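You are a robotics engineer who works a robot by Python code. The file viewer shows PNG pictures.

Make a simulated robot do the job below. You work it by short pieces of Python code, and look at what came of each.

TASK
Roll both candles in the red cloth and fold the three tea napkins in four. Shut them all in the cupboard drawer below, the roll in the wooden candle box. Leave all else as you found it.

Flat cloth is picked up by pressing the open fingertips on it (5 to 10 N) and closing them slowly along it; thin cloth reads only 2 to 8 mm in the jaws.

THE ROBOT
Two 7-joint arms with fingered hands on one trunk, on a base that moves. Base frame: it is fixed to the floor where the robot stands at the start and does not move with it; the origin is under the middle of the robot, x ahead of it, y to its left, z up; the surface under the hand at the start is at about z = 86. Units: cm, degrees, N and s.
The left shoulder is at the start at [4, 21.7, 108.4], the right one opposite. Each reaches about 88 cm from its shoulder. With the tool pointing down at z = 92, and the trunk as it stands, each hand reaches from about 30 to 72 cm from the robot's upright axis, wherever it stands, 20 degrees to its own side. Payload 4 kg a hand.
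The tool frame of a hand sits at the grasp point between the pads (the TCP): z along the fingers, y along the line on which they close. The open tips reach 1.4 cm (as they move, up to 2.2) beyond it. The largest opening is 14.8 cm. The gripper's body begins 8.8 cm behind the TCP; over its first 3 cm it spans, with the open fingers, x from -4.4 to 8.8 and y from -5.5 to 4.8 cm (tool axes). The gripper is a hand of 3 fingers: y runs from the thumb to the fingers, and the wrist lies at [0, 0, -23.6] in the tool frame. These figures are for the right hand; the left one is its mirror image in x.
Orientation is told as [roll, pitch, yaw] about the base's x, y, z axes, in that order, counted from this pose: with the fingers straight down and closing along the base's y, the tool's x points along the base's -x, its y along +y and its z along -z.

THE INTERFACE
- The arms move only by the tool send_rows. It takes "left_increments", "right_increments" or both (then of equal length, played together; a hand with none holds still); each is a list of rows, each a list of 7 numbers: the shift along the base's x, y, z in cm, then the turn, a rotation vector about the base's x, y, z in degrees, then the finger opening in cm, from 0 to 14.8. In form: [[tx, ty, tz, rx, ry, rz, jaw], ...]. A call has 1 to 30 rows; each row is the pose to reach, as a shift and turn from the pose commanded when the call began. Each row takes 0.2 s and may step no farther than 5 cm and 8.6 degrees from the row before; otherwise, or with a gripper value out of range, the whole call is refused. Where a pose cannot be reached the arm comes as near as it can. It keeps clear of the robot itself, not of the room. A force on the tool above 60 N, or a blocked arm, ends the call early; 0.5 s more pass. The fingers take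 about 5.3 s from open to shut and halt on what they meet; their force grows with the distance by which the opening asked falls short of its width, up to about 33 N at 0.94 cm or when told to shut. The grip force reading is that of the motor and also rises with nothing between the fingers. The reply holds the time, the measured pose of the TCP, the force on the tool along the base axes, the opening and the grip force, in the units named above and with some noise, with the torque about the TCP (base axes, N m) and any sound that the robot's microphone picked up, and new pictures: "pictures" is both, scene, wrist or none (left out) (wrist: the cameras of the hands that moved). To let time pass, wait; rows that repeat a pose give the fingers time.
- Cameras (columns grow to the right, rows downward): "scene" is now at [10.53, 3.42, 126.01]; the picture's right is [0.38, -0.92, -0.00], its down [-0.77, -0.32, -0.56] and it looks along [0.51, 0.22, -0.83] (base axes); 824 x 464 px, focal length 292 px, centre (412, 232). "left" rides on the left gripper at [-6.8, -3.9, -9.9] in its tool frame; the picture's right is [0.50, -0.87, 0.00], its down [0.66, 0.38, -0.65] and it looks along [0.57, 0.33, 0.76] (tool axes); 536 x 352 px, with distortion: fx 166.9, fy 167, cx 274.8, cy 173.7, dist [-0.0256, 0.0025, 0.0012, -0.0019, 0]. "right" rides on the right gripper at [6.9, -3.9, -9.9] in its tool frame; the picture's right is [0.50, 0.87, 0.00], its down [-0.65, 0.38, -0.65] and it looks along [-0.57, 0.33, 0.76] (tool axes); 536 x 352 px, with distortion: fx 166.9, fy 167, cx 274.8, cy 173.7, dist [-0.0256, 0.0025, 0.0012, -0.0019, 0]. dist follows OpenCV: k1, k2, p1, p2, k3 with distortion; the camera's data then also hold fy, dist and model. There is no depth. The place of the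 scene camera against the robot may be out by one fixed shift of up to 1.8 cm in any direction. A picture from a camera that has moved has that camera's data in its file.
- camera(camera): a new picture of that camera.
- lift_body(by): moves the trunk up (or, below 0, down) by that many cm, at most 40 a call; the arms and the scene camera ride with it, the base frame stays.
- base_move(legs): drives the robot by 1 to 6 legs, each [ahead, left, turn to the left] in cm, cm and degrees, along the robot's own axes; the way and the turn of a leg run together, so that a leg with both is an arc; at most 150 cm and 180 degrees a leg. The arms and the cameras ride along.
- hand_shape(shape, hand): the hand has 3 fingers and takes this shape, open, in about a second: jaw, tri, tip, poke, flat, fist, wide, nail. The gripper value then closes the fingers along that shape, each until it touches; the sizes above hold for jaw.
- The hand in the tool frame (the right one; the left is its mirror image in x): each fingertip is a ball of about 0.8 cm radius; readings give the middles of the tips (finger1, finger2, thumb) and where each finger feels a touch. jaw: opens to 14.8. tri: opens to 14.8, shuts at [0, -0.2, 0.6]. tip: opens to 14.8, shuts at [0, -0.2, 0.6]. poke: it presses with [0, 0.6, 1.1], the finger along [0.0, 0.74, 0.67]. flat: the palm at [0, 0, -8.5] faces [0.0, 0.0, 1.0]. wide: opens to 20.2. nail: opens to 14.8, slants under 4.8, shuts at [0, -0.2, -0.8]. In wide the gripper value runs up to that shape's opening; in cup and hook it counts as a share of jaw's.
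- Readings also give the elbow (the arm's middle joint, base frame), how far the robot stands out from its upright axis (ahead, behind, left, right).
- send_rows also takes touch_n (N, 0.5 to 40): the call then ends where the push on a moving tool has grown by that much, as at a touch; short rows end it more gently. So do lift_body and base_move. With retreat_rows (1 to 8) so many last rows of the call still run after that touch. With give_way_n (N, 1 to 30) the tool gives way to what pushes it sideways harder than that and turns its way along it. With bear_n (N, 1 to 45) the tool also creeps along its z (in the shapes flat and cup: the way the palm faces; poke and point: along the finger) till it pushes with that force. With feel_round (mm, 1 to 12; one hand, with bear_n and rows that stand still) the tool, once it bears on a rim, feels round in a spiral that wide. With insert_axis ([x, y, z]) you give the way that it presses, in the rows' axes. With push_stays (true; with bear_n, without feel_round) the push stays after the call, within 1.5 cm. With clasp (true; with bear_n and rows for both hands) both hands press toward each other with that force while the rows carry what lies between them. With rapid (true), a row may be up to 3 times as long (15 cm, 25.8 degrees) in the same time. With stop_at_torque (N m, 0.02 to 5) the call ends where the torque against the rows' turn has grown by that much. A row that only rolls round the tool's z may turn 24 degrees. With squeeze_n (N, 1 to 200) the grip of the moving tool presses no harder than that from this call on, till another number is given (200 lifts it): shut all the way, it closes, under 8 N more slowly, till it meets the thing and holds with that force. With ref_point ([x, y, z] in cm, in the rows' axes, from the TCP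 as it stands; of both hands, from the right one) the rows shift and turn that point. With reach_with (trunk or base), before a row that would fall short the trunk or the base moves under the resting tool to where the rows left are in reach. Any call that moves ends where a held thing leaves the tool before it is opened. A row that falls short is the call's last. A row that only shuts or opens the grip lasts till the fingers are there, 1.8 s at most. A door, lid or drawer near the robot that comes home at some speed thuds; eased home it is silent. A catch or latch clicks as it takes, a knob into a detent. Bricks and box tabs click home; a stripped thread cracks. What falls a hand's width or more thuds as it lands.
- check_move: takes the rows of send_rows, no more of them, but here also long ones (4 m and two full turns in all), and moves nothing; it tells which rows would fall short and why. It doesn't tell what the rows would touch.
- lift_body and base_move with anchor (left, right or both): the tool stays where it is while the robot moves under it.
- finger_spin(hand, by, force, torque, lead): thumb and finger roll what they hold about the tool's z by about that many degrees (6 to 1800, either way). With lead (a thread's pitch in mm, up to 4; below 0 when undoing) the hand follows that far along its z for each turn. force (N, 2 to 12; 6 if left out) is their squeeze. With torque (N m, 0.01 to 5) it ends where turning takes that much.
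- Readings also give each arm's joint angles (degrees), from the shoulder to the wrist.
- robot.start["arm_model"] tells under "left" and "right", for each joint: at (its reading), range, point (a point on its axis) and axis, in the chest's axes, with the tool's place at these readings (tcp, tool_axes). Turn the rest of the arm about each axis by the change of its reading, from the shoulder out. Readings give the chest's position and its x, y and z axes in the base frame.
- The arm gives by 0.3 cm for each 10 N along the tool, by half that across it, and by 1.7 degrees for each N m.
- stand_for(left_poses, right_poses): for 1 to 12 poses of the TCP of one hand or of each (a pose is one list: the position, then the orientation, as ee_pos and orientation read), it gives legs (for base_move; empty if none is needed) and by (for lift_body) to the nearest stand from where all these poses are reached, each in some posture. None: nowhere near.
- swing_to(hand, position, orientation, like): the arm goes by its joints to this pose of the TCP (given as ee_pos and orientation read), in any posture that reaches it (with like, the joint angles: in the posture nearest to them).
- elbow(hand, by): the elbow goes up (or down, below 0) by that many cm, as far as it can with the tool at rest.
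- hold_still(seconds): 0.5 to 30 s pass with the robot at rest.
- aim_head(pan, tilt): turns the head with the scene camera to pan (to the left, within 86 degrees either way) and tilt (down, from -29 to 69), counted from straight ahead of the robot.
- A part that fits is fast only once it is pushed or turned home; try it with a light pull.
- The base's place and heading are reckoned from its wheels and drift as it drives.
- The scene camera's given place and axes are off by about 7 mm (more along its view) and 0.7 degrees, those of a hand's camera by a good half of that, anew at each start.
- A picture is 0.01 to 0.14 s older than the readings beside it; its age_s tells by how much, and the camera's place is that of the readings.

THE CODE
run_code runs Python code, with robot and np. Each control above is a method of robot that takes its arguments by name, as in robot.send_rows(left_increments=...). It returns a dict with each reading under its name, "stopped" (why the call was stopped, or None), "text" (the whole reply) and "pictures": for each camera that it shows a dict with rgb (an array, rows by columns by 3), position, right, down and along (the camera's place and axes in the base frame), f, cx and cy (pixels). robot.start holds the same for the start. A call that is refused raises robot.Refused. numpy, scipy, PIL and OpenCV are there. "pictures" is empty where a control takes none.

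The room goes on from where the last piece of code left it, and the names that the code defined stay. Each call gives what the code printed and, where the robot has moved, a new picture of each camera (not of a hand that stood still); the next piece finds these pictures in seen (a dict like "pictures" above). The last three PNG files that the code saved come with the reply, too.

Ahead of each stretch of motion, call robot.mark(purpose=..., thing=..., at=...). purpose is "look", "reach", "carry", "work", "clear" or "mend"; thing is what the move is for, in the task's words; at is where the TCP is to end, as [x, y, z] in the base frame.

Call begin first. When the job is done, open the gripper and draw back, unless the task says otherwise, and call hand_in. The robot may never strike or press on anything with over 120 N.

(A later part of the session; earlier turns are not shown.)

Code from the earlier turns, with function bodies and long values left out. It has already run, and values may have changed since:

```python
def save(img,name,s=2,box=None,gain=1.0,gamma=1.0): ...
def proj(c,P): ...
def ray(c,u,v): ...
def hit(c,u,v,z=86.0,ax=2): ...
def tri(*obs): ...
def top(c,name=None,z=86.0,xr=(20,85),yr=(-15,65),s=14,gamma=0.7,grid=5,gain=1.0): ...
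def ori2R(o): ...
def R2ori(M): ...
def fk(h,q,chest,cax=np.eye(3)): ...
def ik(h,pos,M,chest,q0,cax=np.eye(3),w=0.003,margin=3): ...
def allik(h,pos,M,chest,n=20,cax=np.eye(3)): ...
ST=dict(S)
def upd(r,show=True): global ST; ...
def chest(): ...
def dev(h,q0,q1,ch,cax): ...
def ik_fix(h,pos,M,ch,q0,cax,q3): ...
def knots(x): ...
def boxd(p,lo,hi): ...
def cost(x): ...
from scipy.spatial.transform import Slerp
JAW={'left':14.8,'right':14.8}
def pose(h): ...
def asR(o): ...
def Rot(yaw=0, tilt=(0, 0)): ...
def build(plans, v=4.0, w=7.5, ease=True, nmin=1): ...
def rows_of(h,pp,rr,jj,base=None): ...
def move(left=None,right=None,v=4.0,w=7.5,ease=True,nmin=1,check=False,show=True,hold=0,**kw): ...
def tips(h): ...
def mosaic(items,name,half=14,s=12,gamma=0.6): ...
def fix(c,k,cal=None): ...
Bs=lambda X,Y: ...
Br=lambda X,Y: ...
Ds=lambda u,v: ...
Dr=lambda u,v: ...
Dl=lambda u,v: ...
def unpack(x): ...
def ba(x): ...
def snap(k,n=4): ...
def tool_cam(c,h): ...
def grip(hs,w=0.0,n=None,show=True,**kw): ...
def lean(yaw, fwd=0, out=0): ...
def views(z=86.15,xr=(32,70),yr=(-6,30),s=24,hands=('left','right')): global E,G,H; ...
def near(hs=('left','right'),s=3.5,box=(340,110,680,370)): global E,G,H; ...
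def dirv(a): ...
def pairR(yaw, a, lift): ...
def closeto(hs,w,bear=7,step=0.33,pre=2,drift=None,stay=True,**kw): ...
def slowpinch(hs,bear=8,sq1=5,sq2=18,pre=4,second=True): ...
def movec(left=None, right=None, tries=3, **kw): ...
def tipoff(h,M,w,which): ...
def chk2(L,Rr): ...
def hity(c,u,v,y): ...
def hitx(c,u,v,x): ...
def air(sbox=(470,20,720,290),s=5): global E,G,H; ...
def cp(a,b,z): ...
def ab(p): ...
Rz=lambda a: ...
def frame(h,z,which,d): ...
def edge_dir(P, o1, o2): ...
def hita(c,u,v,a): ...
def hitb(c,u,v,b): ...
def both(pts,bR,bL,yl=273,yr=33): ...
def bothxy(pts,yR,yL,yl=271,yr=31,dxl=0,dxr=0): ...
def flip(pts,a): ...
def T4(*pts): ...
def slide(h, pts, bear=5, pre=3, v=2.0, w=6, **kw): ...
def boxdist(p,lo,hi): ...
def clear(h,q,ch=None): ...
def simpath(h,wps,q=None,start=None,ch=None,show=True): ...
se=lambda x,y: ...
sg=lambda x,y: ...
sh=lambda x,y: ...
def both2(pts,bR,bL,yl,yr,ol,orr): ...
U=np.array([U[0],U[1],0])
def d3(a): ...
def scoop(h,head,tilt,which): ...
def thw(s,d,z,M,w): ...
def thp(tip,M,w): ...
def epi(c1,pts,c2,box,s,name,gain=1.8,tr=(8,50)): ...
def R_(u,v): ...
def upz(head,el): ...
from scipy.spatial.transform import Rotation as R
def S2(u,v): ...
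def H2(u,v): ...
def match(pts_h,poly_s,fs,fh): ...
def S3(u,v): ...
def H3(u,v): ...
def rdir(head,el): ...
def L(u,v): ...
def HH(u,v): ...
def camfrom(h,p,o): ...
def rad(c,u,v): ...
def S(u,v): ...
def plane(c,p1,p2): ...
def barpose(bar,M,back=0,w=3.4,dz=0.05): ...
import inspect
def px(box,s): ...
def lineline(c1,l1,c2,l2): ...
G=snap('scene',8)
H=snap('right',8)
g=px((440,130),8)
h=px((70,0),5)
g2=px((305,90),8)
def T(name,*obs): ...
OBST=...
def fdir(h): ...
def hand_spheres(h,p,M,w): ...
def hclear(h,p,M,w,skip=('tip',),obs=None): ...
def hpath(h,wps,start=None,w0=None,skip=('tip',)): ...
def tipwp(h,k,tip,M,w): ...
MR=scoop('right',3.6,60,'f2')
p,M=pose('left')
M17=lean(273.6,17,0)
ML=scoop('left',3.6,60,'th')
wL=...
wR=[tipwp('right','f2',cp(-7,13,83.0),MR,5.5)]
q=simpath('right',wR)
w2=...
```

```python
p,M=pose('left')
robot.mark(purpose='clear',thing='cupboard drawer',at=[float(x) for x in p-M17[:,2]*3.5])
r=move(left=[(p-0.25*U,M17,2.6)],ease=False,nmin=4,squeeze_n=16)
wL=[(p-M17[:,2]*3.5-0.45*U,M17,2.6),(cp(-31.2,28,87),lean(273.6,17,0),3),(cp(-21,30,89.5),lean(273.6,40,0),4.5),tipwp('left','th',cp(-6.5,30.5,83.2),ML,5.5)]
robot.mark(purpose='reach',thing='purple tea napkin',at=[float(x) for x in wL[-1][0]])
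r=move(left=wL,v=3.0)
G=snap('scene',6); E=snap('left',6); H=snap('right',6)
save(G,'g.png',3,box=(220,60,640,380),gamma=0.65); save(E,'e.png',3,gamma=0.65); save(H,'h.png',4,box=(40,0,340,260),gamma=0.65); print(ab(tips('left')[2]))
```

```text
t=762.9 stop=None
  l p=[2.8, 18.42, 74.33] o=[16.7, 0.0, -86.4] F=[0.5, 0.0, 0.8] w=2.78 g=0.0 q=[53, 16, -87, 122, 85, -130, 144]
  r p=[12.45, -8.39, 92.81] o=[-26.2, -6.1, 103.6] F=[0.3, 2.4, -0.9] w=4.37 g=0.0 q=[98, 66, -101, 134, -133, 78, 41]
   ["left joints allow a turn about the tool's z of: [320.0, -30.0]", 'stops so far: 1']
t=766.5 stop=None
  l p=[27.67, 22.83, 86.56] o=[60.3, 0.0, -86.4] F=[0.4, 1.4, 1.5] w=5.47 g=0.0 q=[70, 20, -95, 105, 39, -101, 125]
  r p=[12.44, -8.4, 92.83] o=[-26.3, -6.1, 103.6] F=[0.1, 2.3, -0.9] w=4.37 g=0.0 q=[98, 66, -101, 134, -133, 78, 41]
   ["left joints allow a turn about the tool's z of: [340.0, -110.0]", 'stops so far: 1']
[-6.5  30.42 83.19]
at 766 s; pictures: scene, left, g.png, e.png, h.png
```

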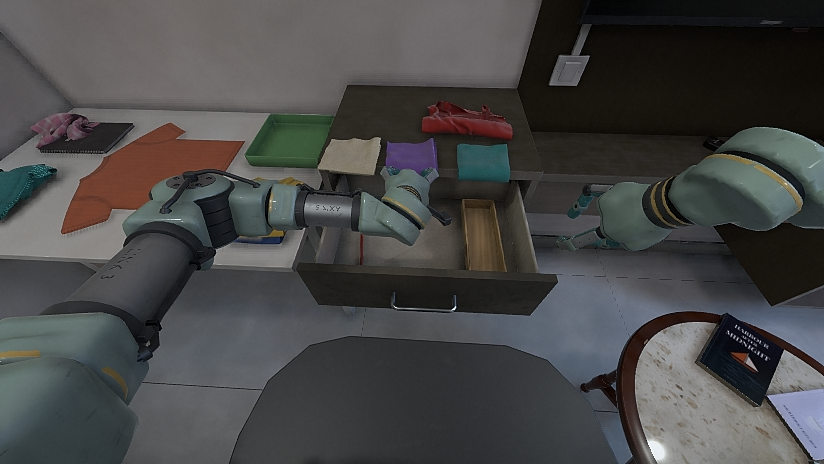

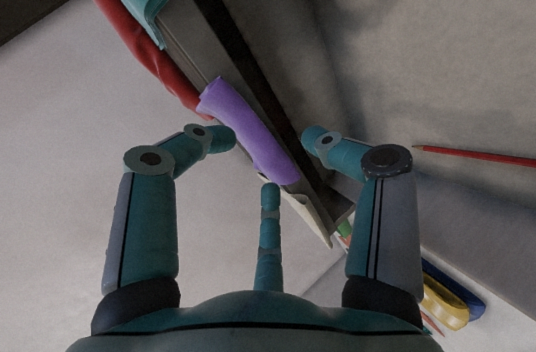

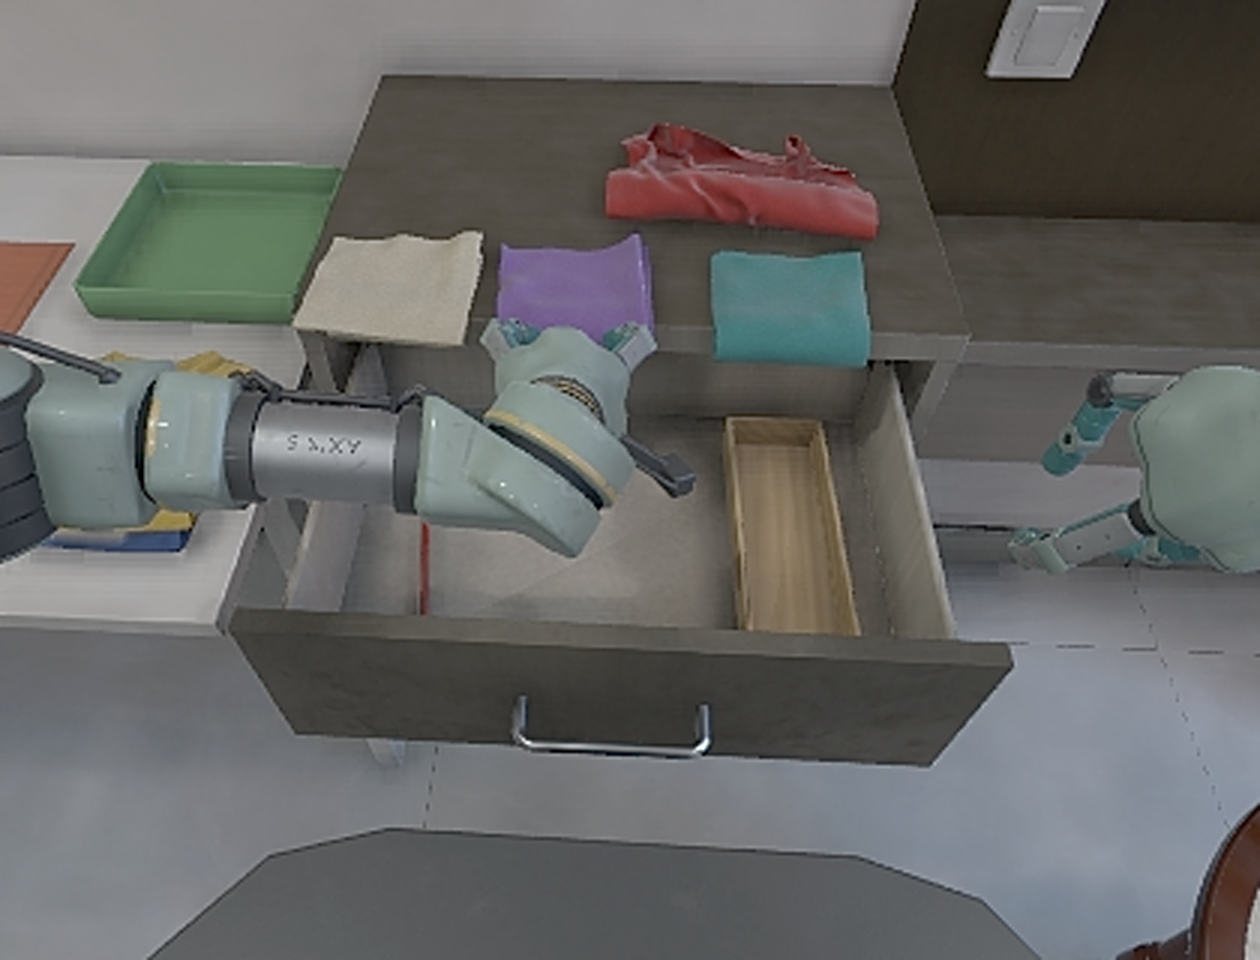

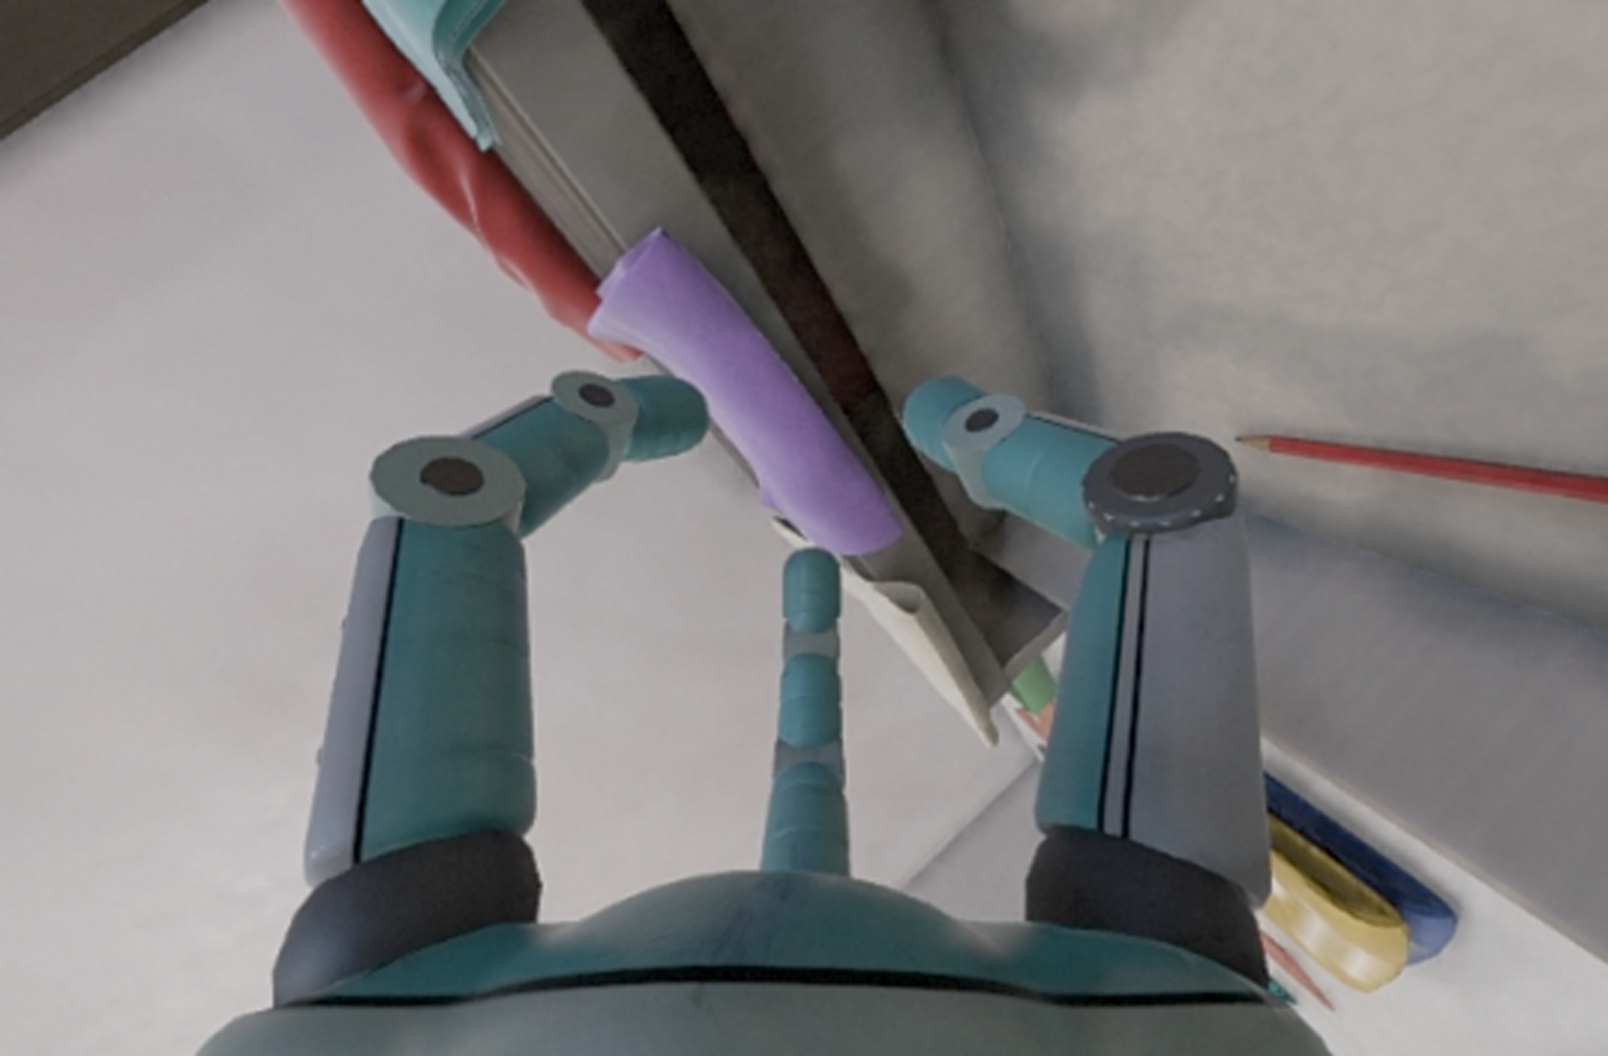

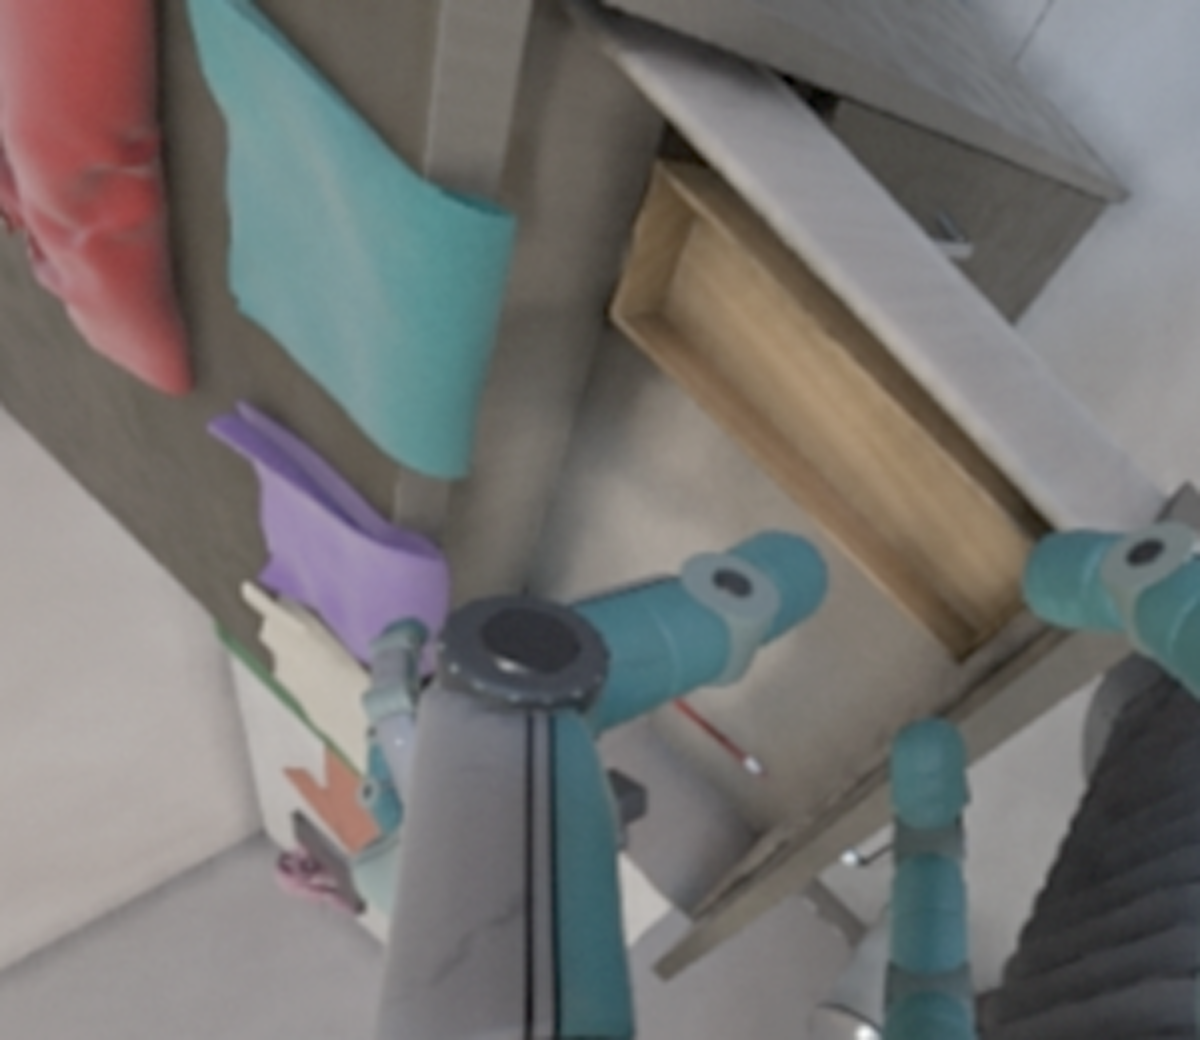

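```python
e=px((0,0),3); G0=G
print('slab top edge',lineline(G,[g2(1150,628),g2(1740,648)],E,[e(470,42),e(622,248)]))
print('slab bottom edge',lineline(G,[g2(1150,697),g2(1740,720)],E,[e(582,0),e(985,640)]))
T('purple right',(G,*g2(1058,705)),(E,*e(660,230)))
T('purple left',(G,*g2(650,700)),(E,*e(902,535)))
T('beige right',(G,*g2(552,685)),(E,*e(922,595)))
T('beige left',(G,*g2(100,628)),(E,*e(995,745)))
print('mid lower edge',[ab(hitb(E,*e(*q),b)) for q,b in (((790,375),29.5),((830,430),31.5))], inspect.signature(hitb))
print(ab(E['position']))
```

```text
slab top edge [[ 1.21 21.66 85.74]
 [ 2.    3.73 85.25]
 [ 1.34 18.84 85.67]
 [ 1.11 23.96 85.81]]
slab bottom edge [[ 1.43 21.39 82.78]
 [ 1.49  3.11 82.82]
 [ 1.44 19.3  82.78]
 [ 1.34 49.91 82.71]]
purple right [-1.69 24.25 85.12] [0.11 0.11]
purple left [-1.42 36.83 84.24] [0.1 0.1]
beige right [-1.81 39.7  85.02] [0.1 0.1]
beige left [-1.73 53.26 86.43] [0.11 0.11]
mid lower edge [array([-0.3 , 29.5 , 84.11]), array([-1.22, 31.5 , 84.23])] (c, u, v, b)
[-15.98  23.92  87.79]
at 766 s; pictures: none, as the robot has not moved
```

```python
wp=[tipwp('left','th',cp(-3.0,30.5,82.85),ML,6.6),tipwp('left','th',cp(-0.6,30.5,83.1),ML,6.6),tipwp('left','th',cp(0.8,30.5,83.2),ML,6.6)]
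robot.mark(purpose='reach',thing='purple tea napkin',at=[float(x) for x in wp[-1][0]])
r=move(left=wp,v=0.8,touch_n=3)
print([ab(t) for t in tips('left')], r.get('left_touch'))
E=snap('left',6); H=snap('right',6)
save(E,'e.png',4,box=(130,40,400,280),gamma=0.65); save(H,'h.png',6,box=(60,70,220,230),gamma=0.65)
```

```text
t=770.1 stop=stopped in row 11 (left hand): the force on the tool changed by as much as was asked; the commanded pose now lies on the row's line, as far along as the tool got
  l p=[34.12, 23.16, 86.89] o=[59.5, 0.1, -86.5] F=[-3.0, 2.0, 2.5] w=6.46 g=0.0 q=[74, 17, -95, 91, 38, -86, 116]
  r p=[12.49, -8.37, 92.79] o=[-26.2, -6.1, 103.7] F=[-0.6, 2.6, -0.7] w=4.37 g=0.0 q=[98, 66, -101, 134, -133, 78, 41]
   ["left joints allow a turn about the tool's z of: [320.0, -130.0]", 'stops so far: 1', "stopped in row 11 (left hand): the force on the tool changed by as much as was asked; the commanded pose now lies on the row's line, as far along as the tool got"]
[array([ 2.84, 26.91, 88.37]), array([ 2.79, 33.89, 88.34]), array([-0.39, 30.44, 83.02])] [None, None, [-0.06, -3.76, 1.2]]
at 770 s; pictures: scene, left, e.png, h.png
```

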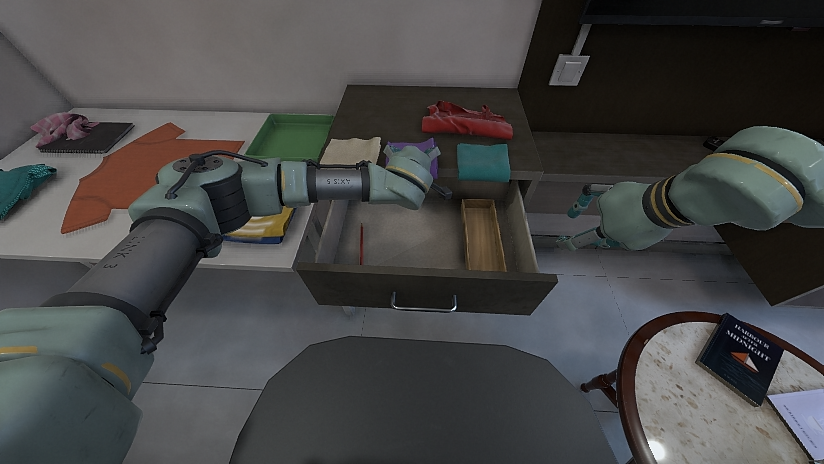

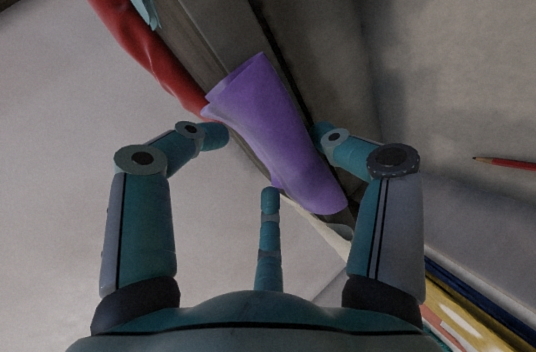

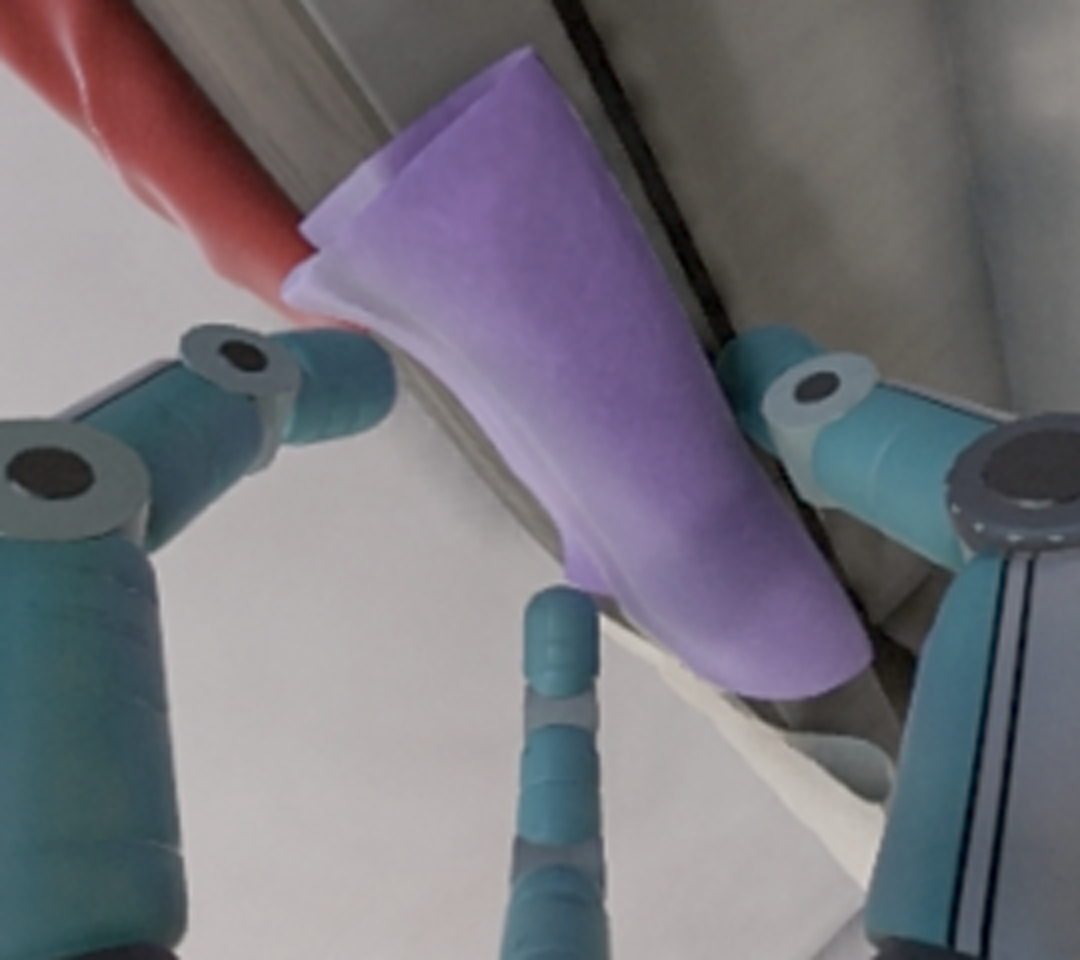

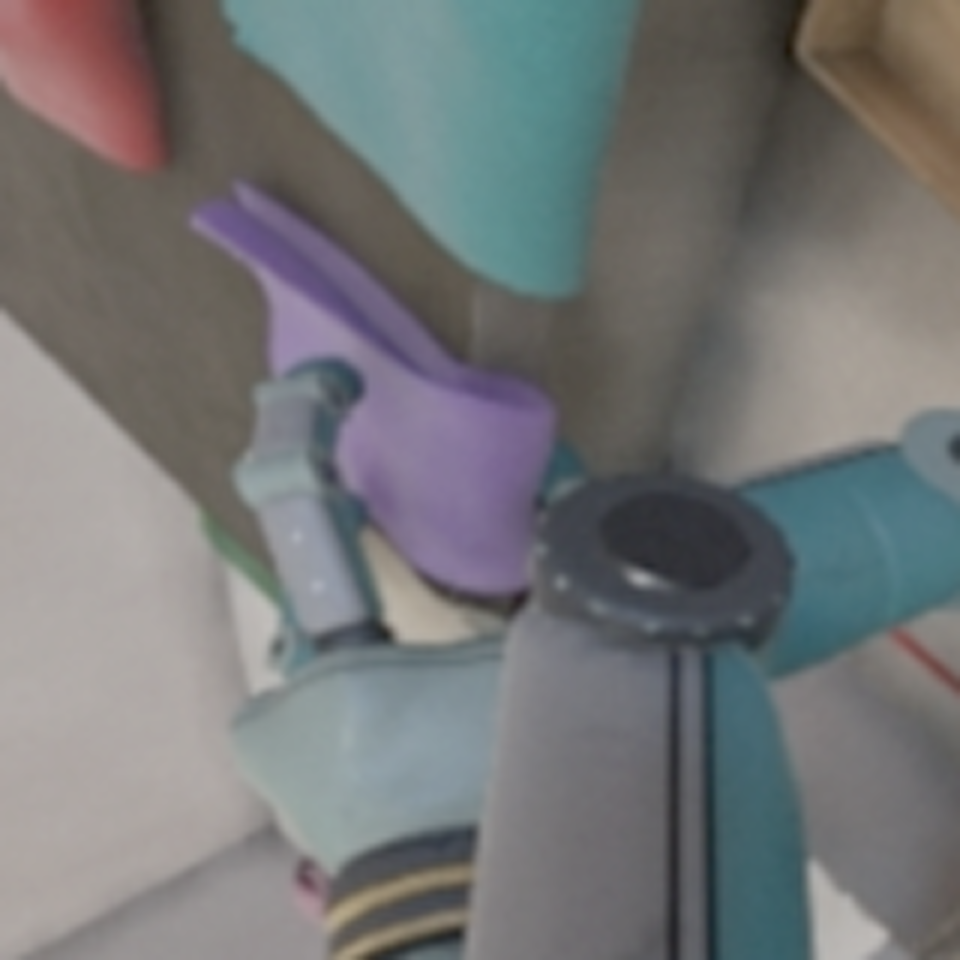

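```python
wp=[tipwp('left','th',cp(-0.65,30.5,83.6),ML,5.8),tipwp('left','th',cp(-0.65,30.5,85.0),ML,3.8),tipwp('left','th',cp(-0.55,30.5,85.9),ML,2.2)]
robot.mark(purpose='reach',thing='purple tea napkin',at=[float(x) for x in wp[-1][0]])
r=move(left=wp,v=0.8)
E1=snap('left',3)
r=grip('left',0,squeeze_n=16)
print([ab(t) for t in tips('left')], r.get('left_touch'))
E=snap('left',6); H=snap('right',6)
save(E1,'e1.png',4,box=(130,40,400,280),gamma=0.65);save(E,'e.png',4,box=(130,40,400,280),gamma=0.65); save(H,'h.png',6,box=(60,70,220,230),gamma=0.65)
```

```text
t=772.9 stop=None
  l p=[32.85, 23.22, 87.87] o=[60.3, -0.1, -86.4] F=[0.2, 1.5, 2.0] w=2.18 g=0.0 q=[73, 19, -94, 95, 38, -90, 118]
  r p=[12.44, -8.39, 92.83] o=[-26.3, -6.1, 103.6] F=[-0.6, 2.3, -0.9] w=4.37 g=0.1 q=[98, 66, -101, 134, -133, 78, 41]
   ["left joints allow a turn about the tool's z of: [330.0, -130.0]", 'stops so far: 1']
t=774.6 stop=None
  l p=[32.57, 23.18, 87.73] o=[59.8, -0.1, -86.5] F=[-6.2, 1.8, 1.6] w=0.0 g=5.3 q=[73, 19, -94, 95, 39, -90, 118]
  r p=[12.41, -8.38, 92.84] o=[-26.3, -6.1, 103.7] F=[-0.6, 2.5, -0.9] w=4.37 g=0.0 q=[98, 66, -101, 134, -133, 78, 41]
   ['left_touch: [-, -, [0.17, -1.63, 1.6]]']
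[array([ 0.32, 30.08, 87.59]), array([ 0.35, 31.17, 87.6 ]), array([-0.41, 30.51, 86.11])] [None, None, [0.17, -1.63, 1.6]]
at 775 s; pictures: scene, left, e1.png, e.png, h.png
```

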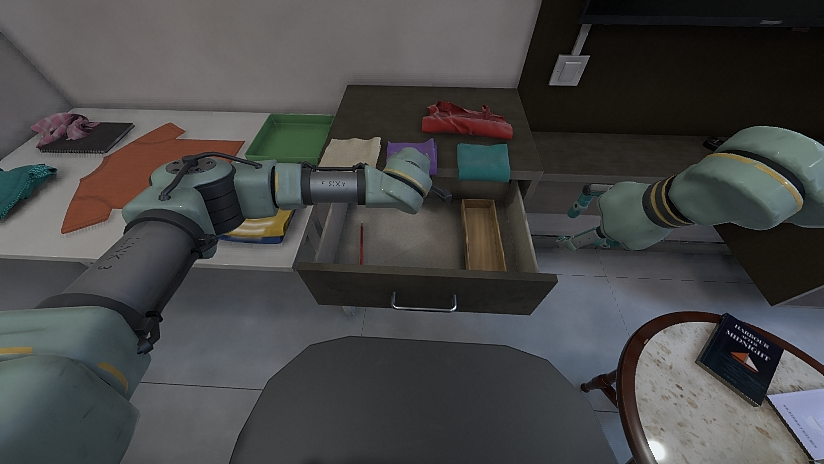

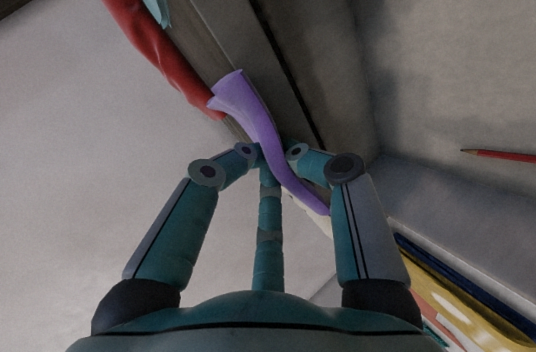

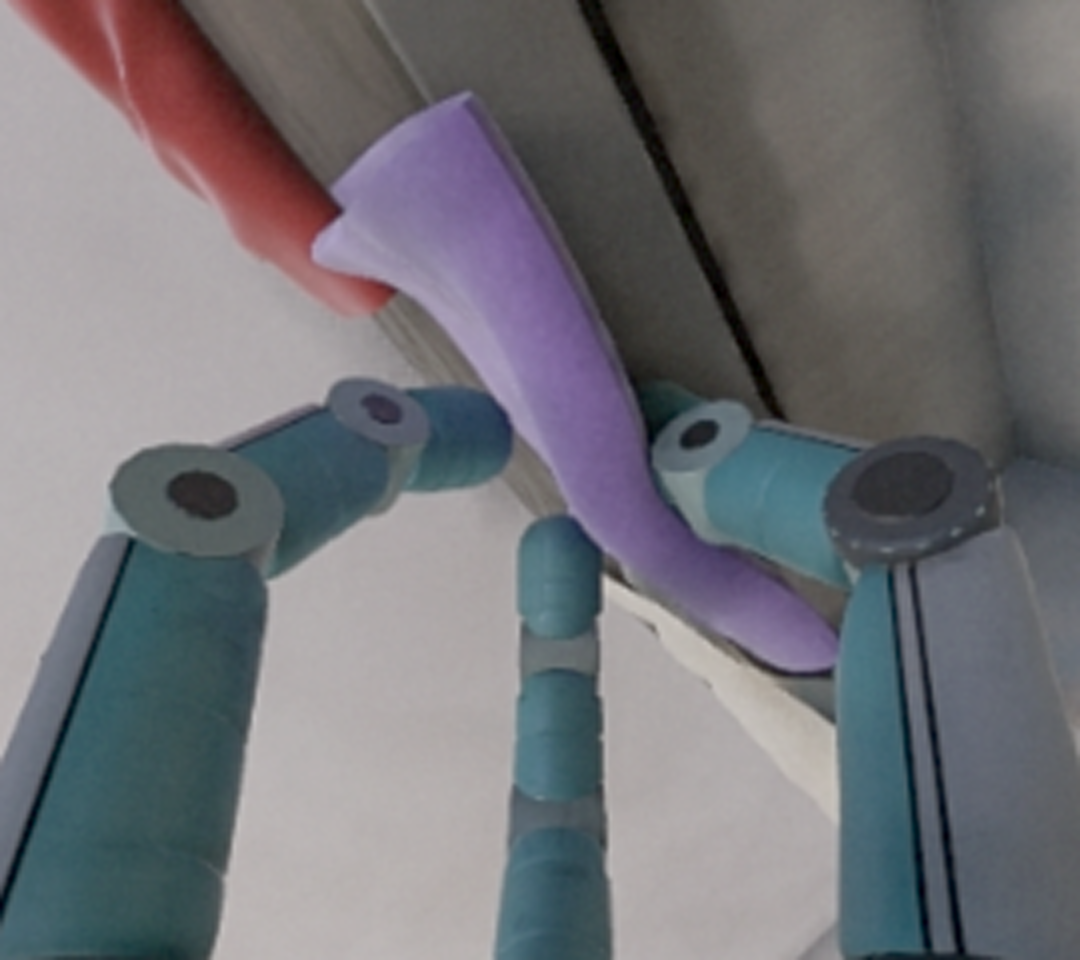

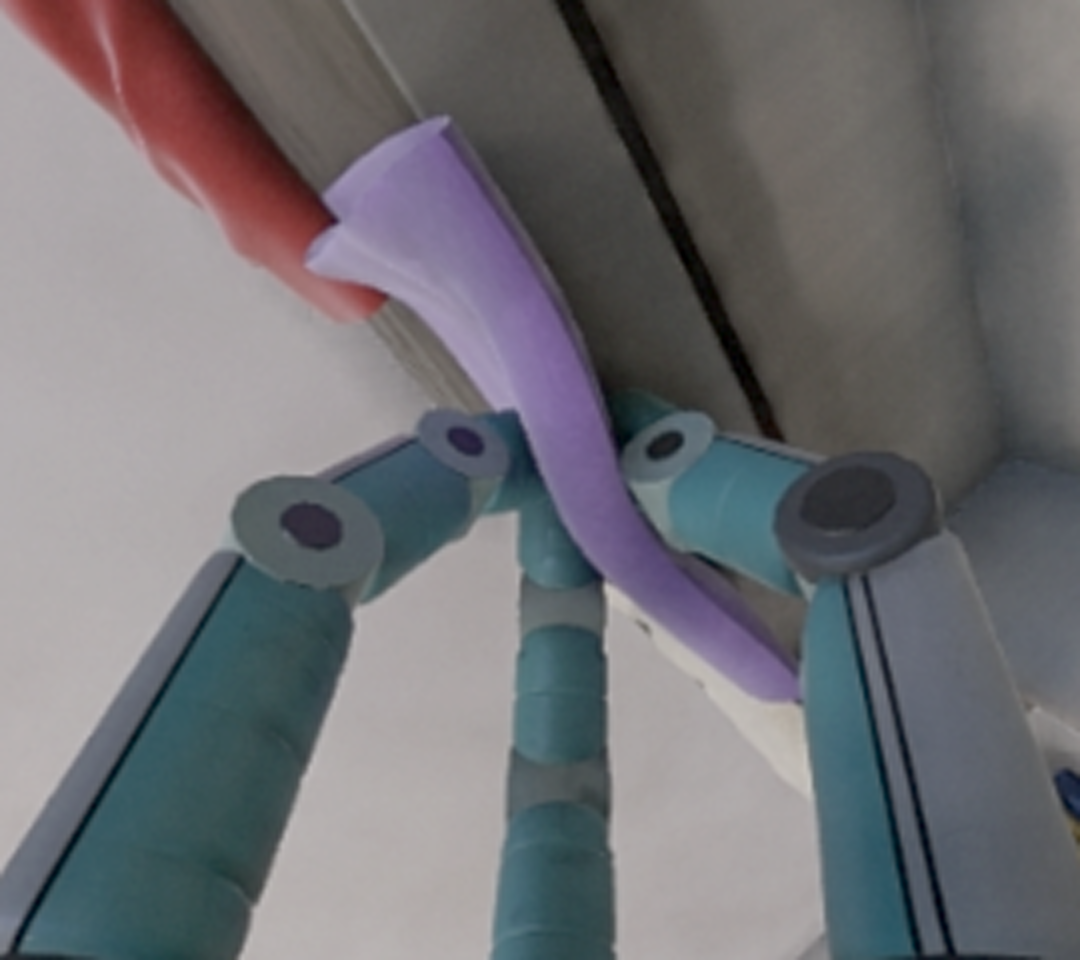

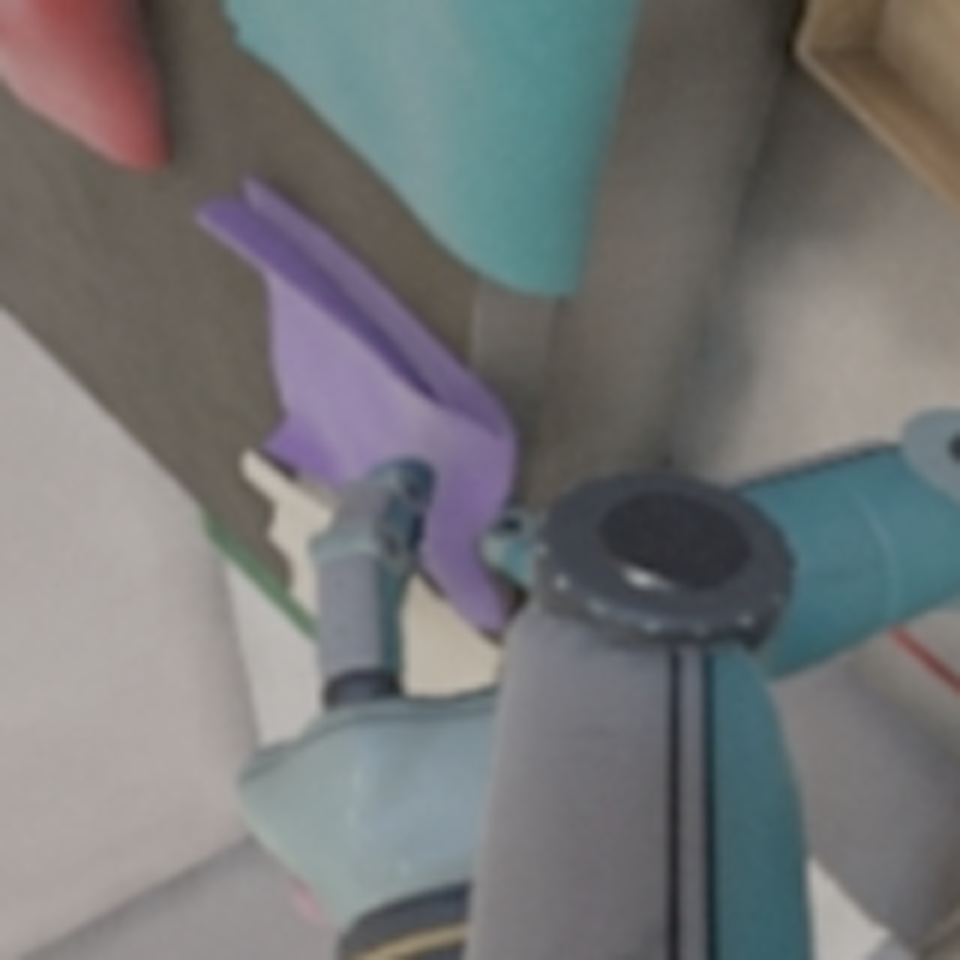

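```python
p,M=pose('left')
robot.mark(purpose='carry',thing='purple tea napkin',at=[float(x) for x in cp(-9,36,70.5)])
r=move(left=[(p+np.array([0,0,0.7])-0.2*U,ML,0)],ease=False,nmin=2,hold=3)
print(ST['left_fingertips'], r.get('left_touch'))
E=snap('left',6); H=snap('right',6)
save(E,'e.png',4,box=(130,40,400,280),gamma=0.65); save(H,'h.png',6,box=(60,70,220,230),gamma=0.65)
```

```text
t=776.3 stop=None
  l p=[32.66, 23.17, 88.62] o=[60.6, -0.1, -86.5] F=[-0.3, 1.5, 1.4] w=0.0 g=13.1 q=[74, 19, -94, 96, 39, -91, 118]
  r p=[12.45, -8.39, 92.83] o=[-26.3, -6.1, 103.6] F=[-1.0, 2.4, -0.6] w=4.37 g=0.1 q=[98, 66, -101, 134, -133, 78, 41]
   ["left joints allow a turn about the tool's z of: [330.0, -130.0]", 'stops so far: 1']
[[-0.52, 0.27, 0.68], [0.48, 0.33, 0.74], [0.05, -1.32, 0.75]] None
at 777 s; pictures: scene, left, e.png, h.png
```

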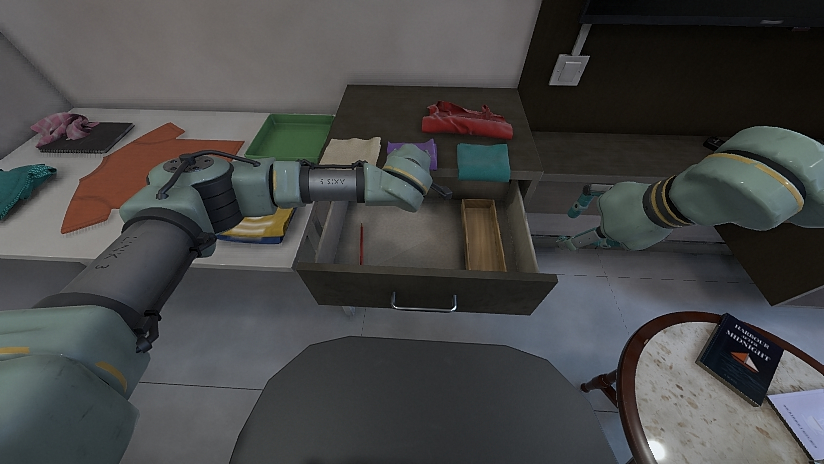

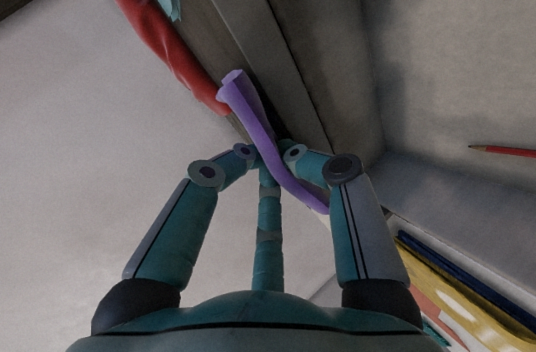

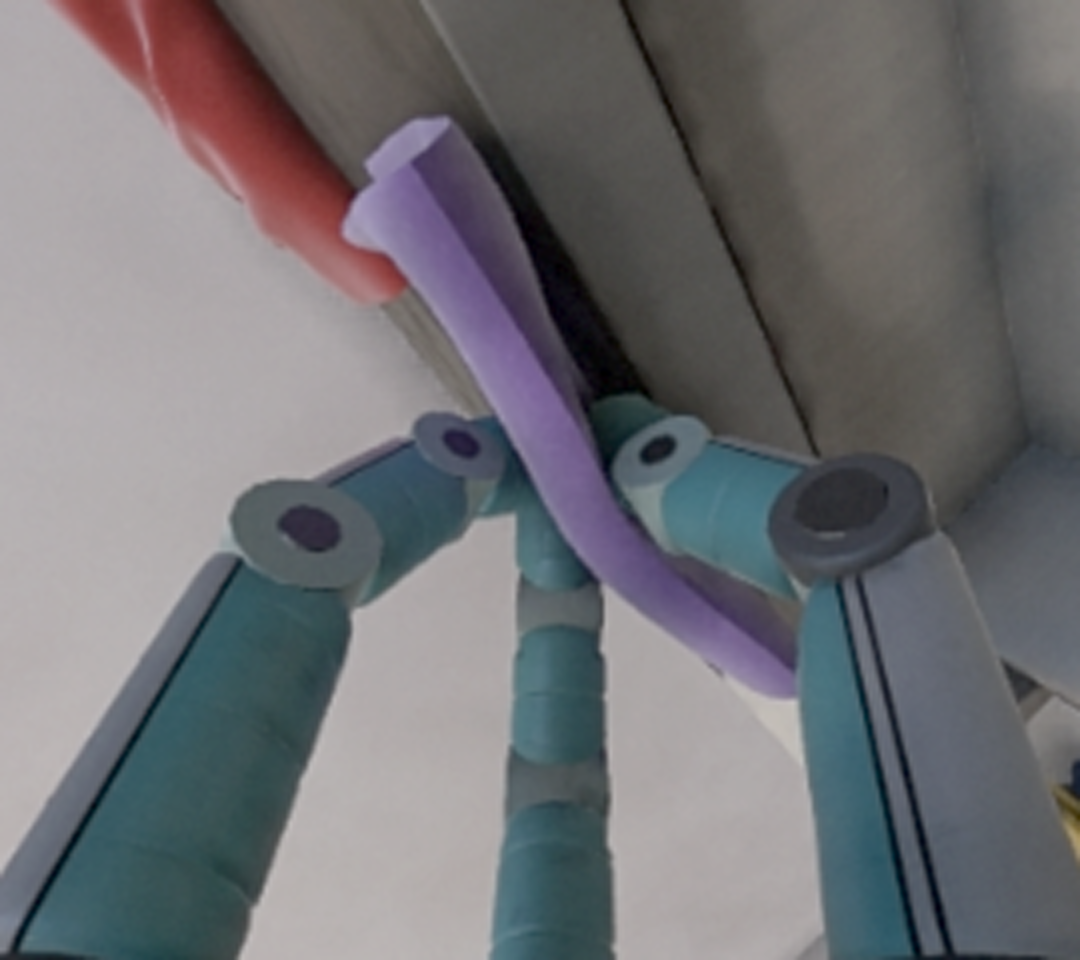

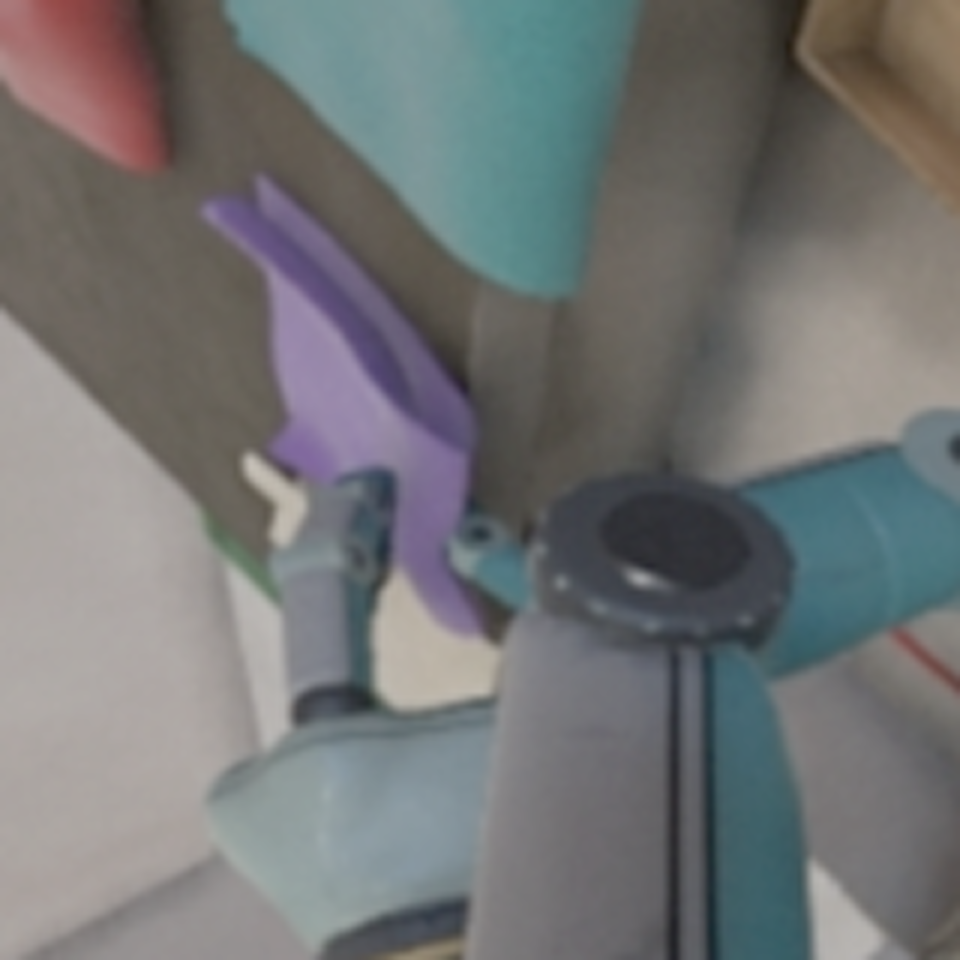

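```python
M52=scoop('left',3.6,54,'th')
wp=[(cp(-6,30.7,88.3),ML,0),(cp(-11,32,86),ML,0),(cp(-9.5,35.5,82.5),M52,0)]
hpath('left',wp)
r=move(left=wp,v=1.8)
G=snap('scene',6);E=snap('left',6); H=snap('right',6)
save(G,'g.png',4,box=(280,90,570,320),gamma=0.65);save(E,'e.png',2,gamma=0.65); save(H,'h.png',4,box=(40,0,340,260),gamma=0.65)
```

```text
hand [-6.  30.7 88.3] (np.float64(3.0), 'th mid', 0)
   hand [-11.  32.  86.] (np.float64(3.5), 'cam', 2)
   hand [-9.5 35.5 82.5] (np.float64(2.9), 'cam', 2)
t=779.5 stop=None
  l p=[23.1, 27.72, 82.49] o=[54.2, 0.1, -86.1] F=[0.1, 0.5, 1.2] w=0.0 g=16.2 q=[66, 29, -96, 114, 40, -101, 126]
  r p=[12.45, -8.38, 92.82] o=[-26.3, -6.1, 103.7] F=[-0.9, 2.4, -0.9] w=4.37 g=0.1 q=[98, 66, -101, 134, -133, 78, 41]
   ["left joints allow a turn about the tool's z of: [340.0, -110.0]", 'stops so far: 1']
at 782 s; pictures: scene, left, g.png, e.png, h.png
```

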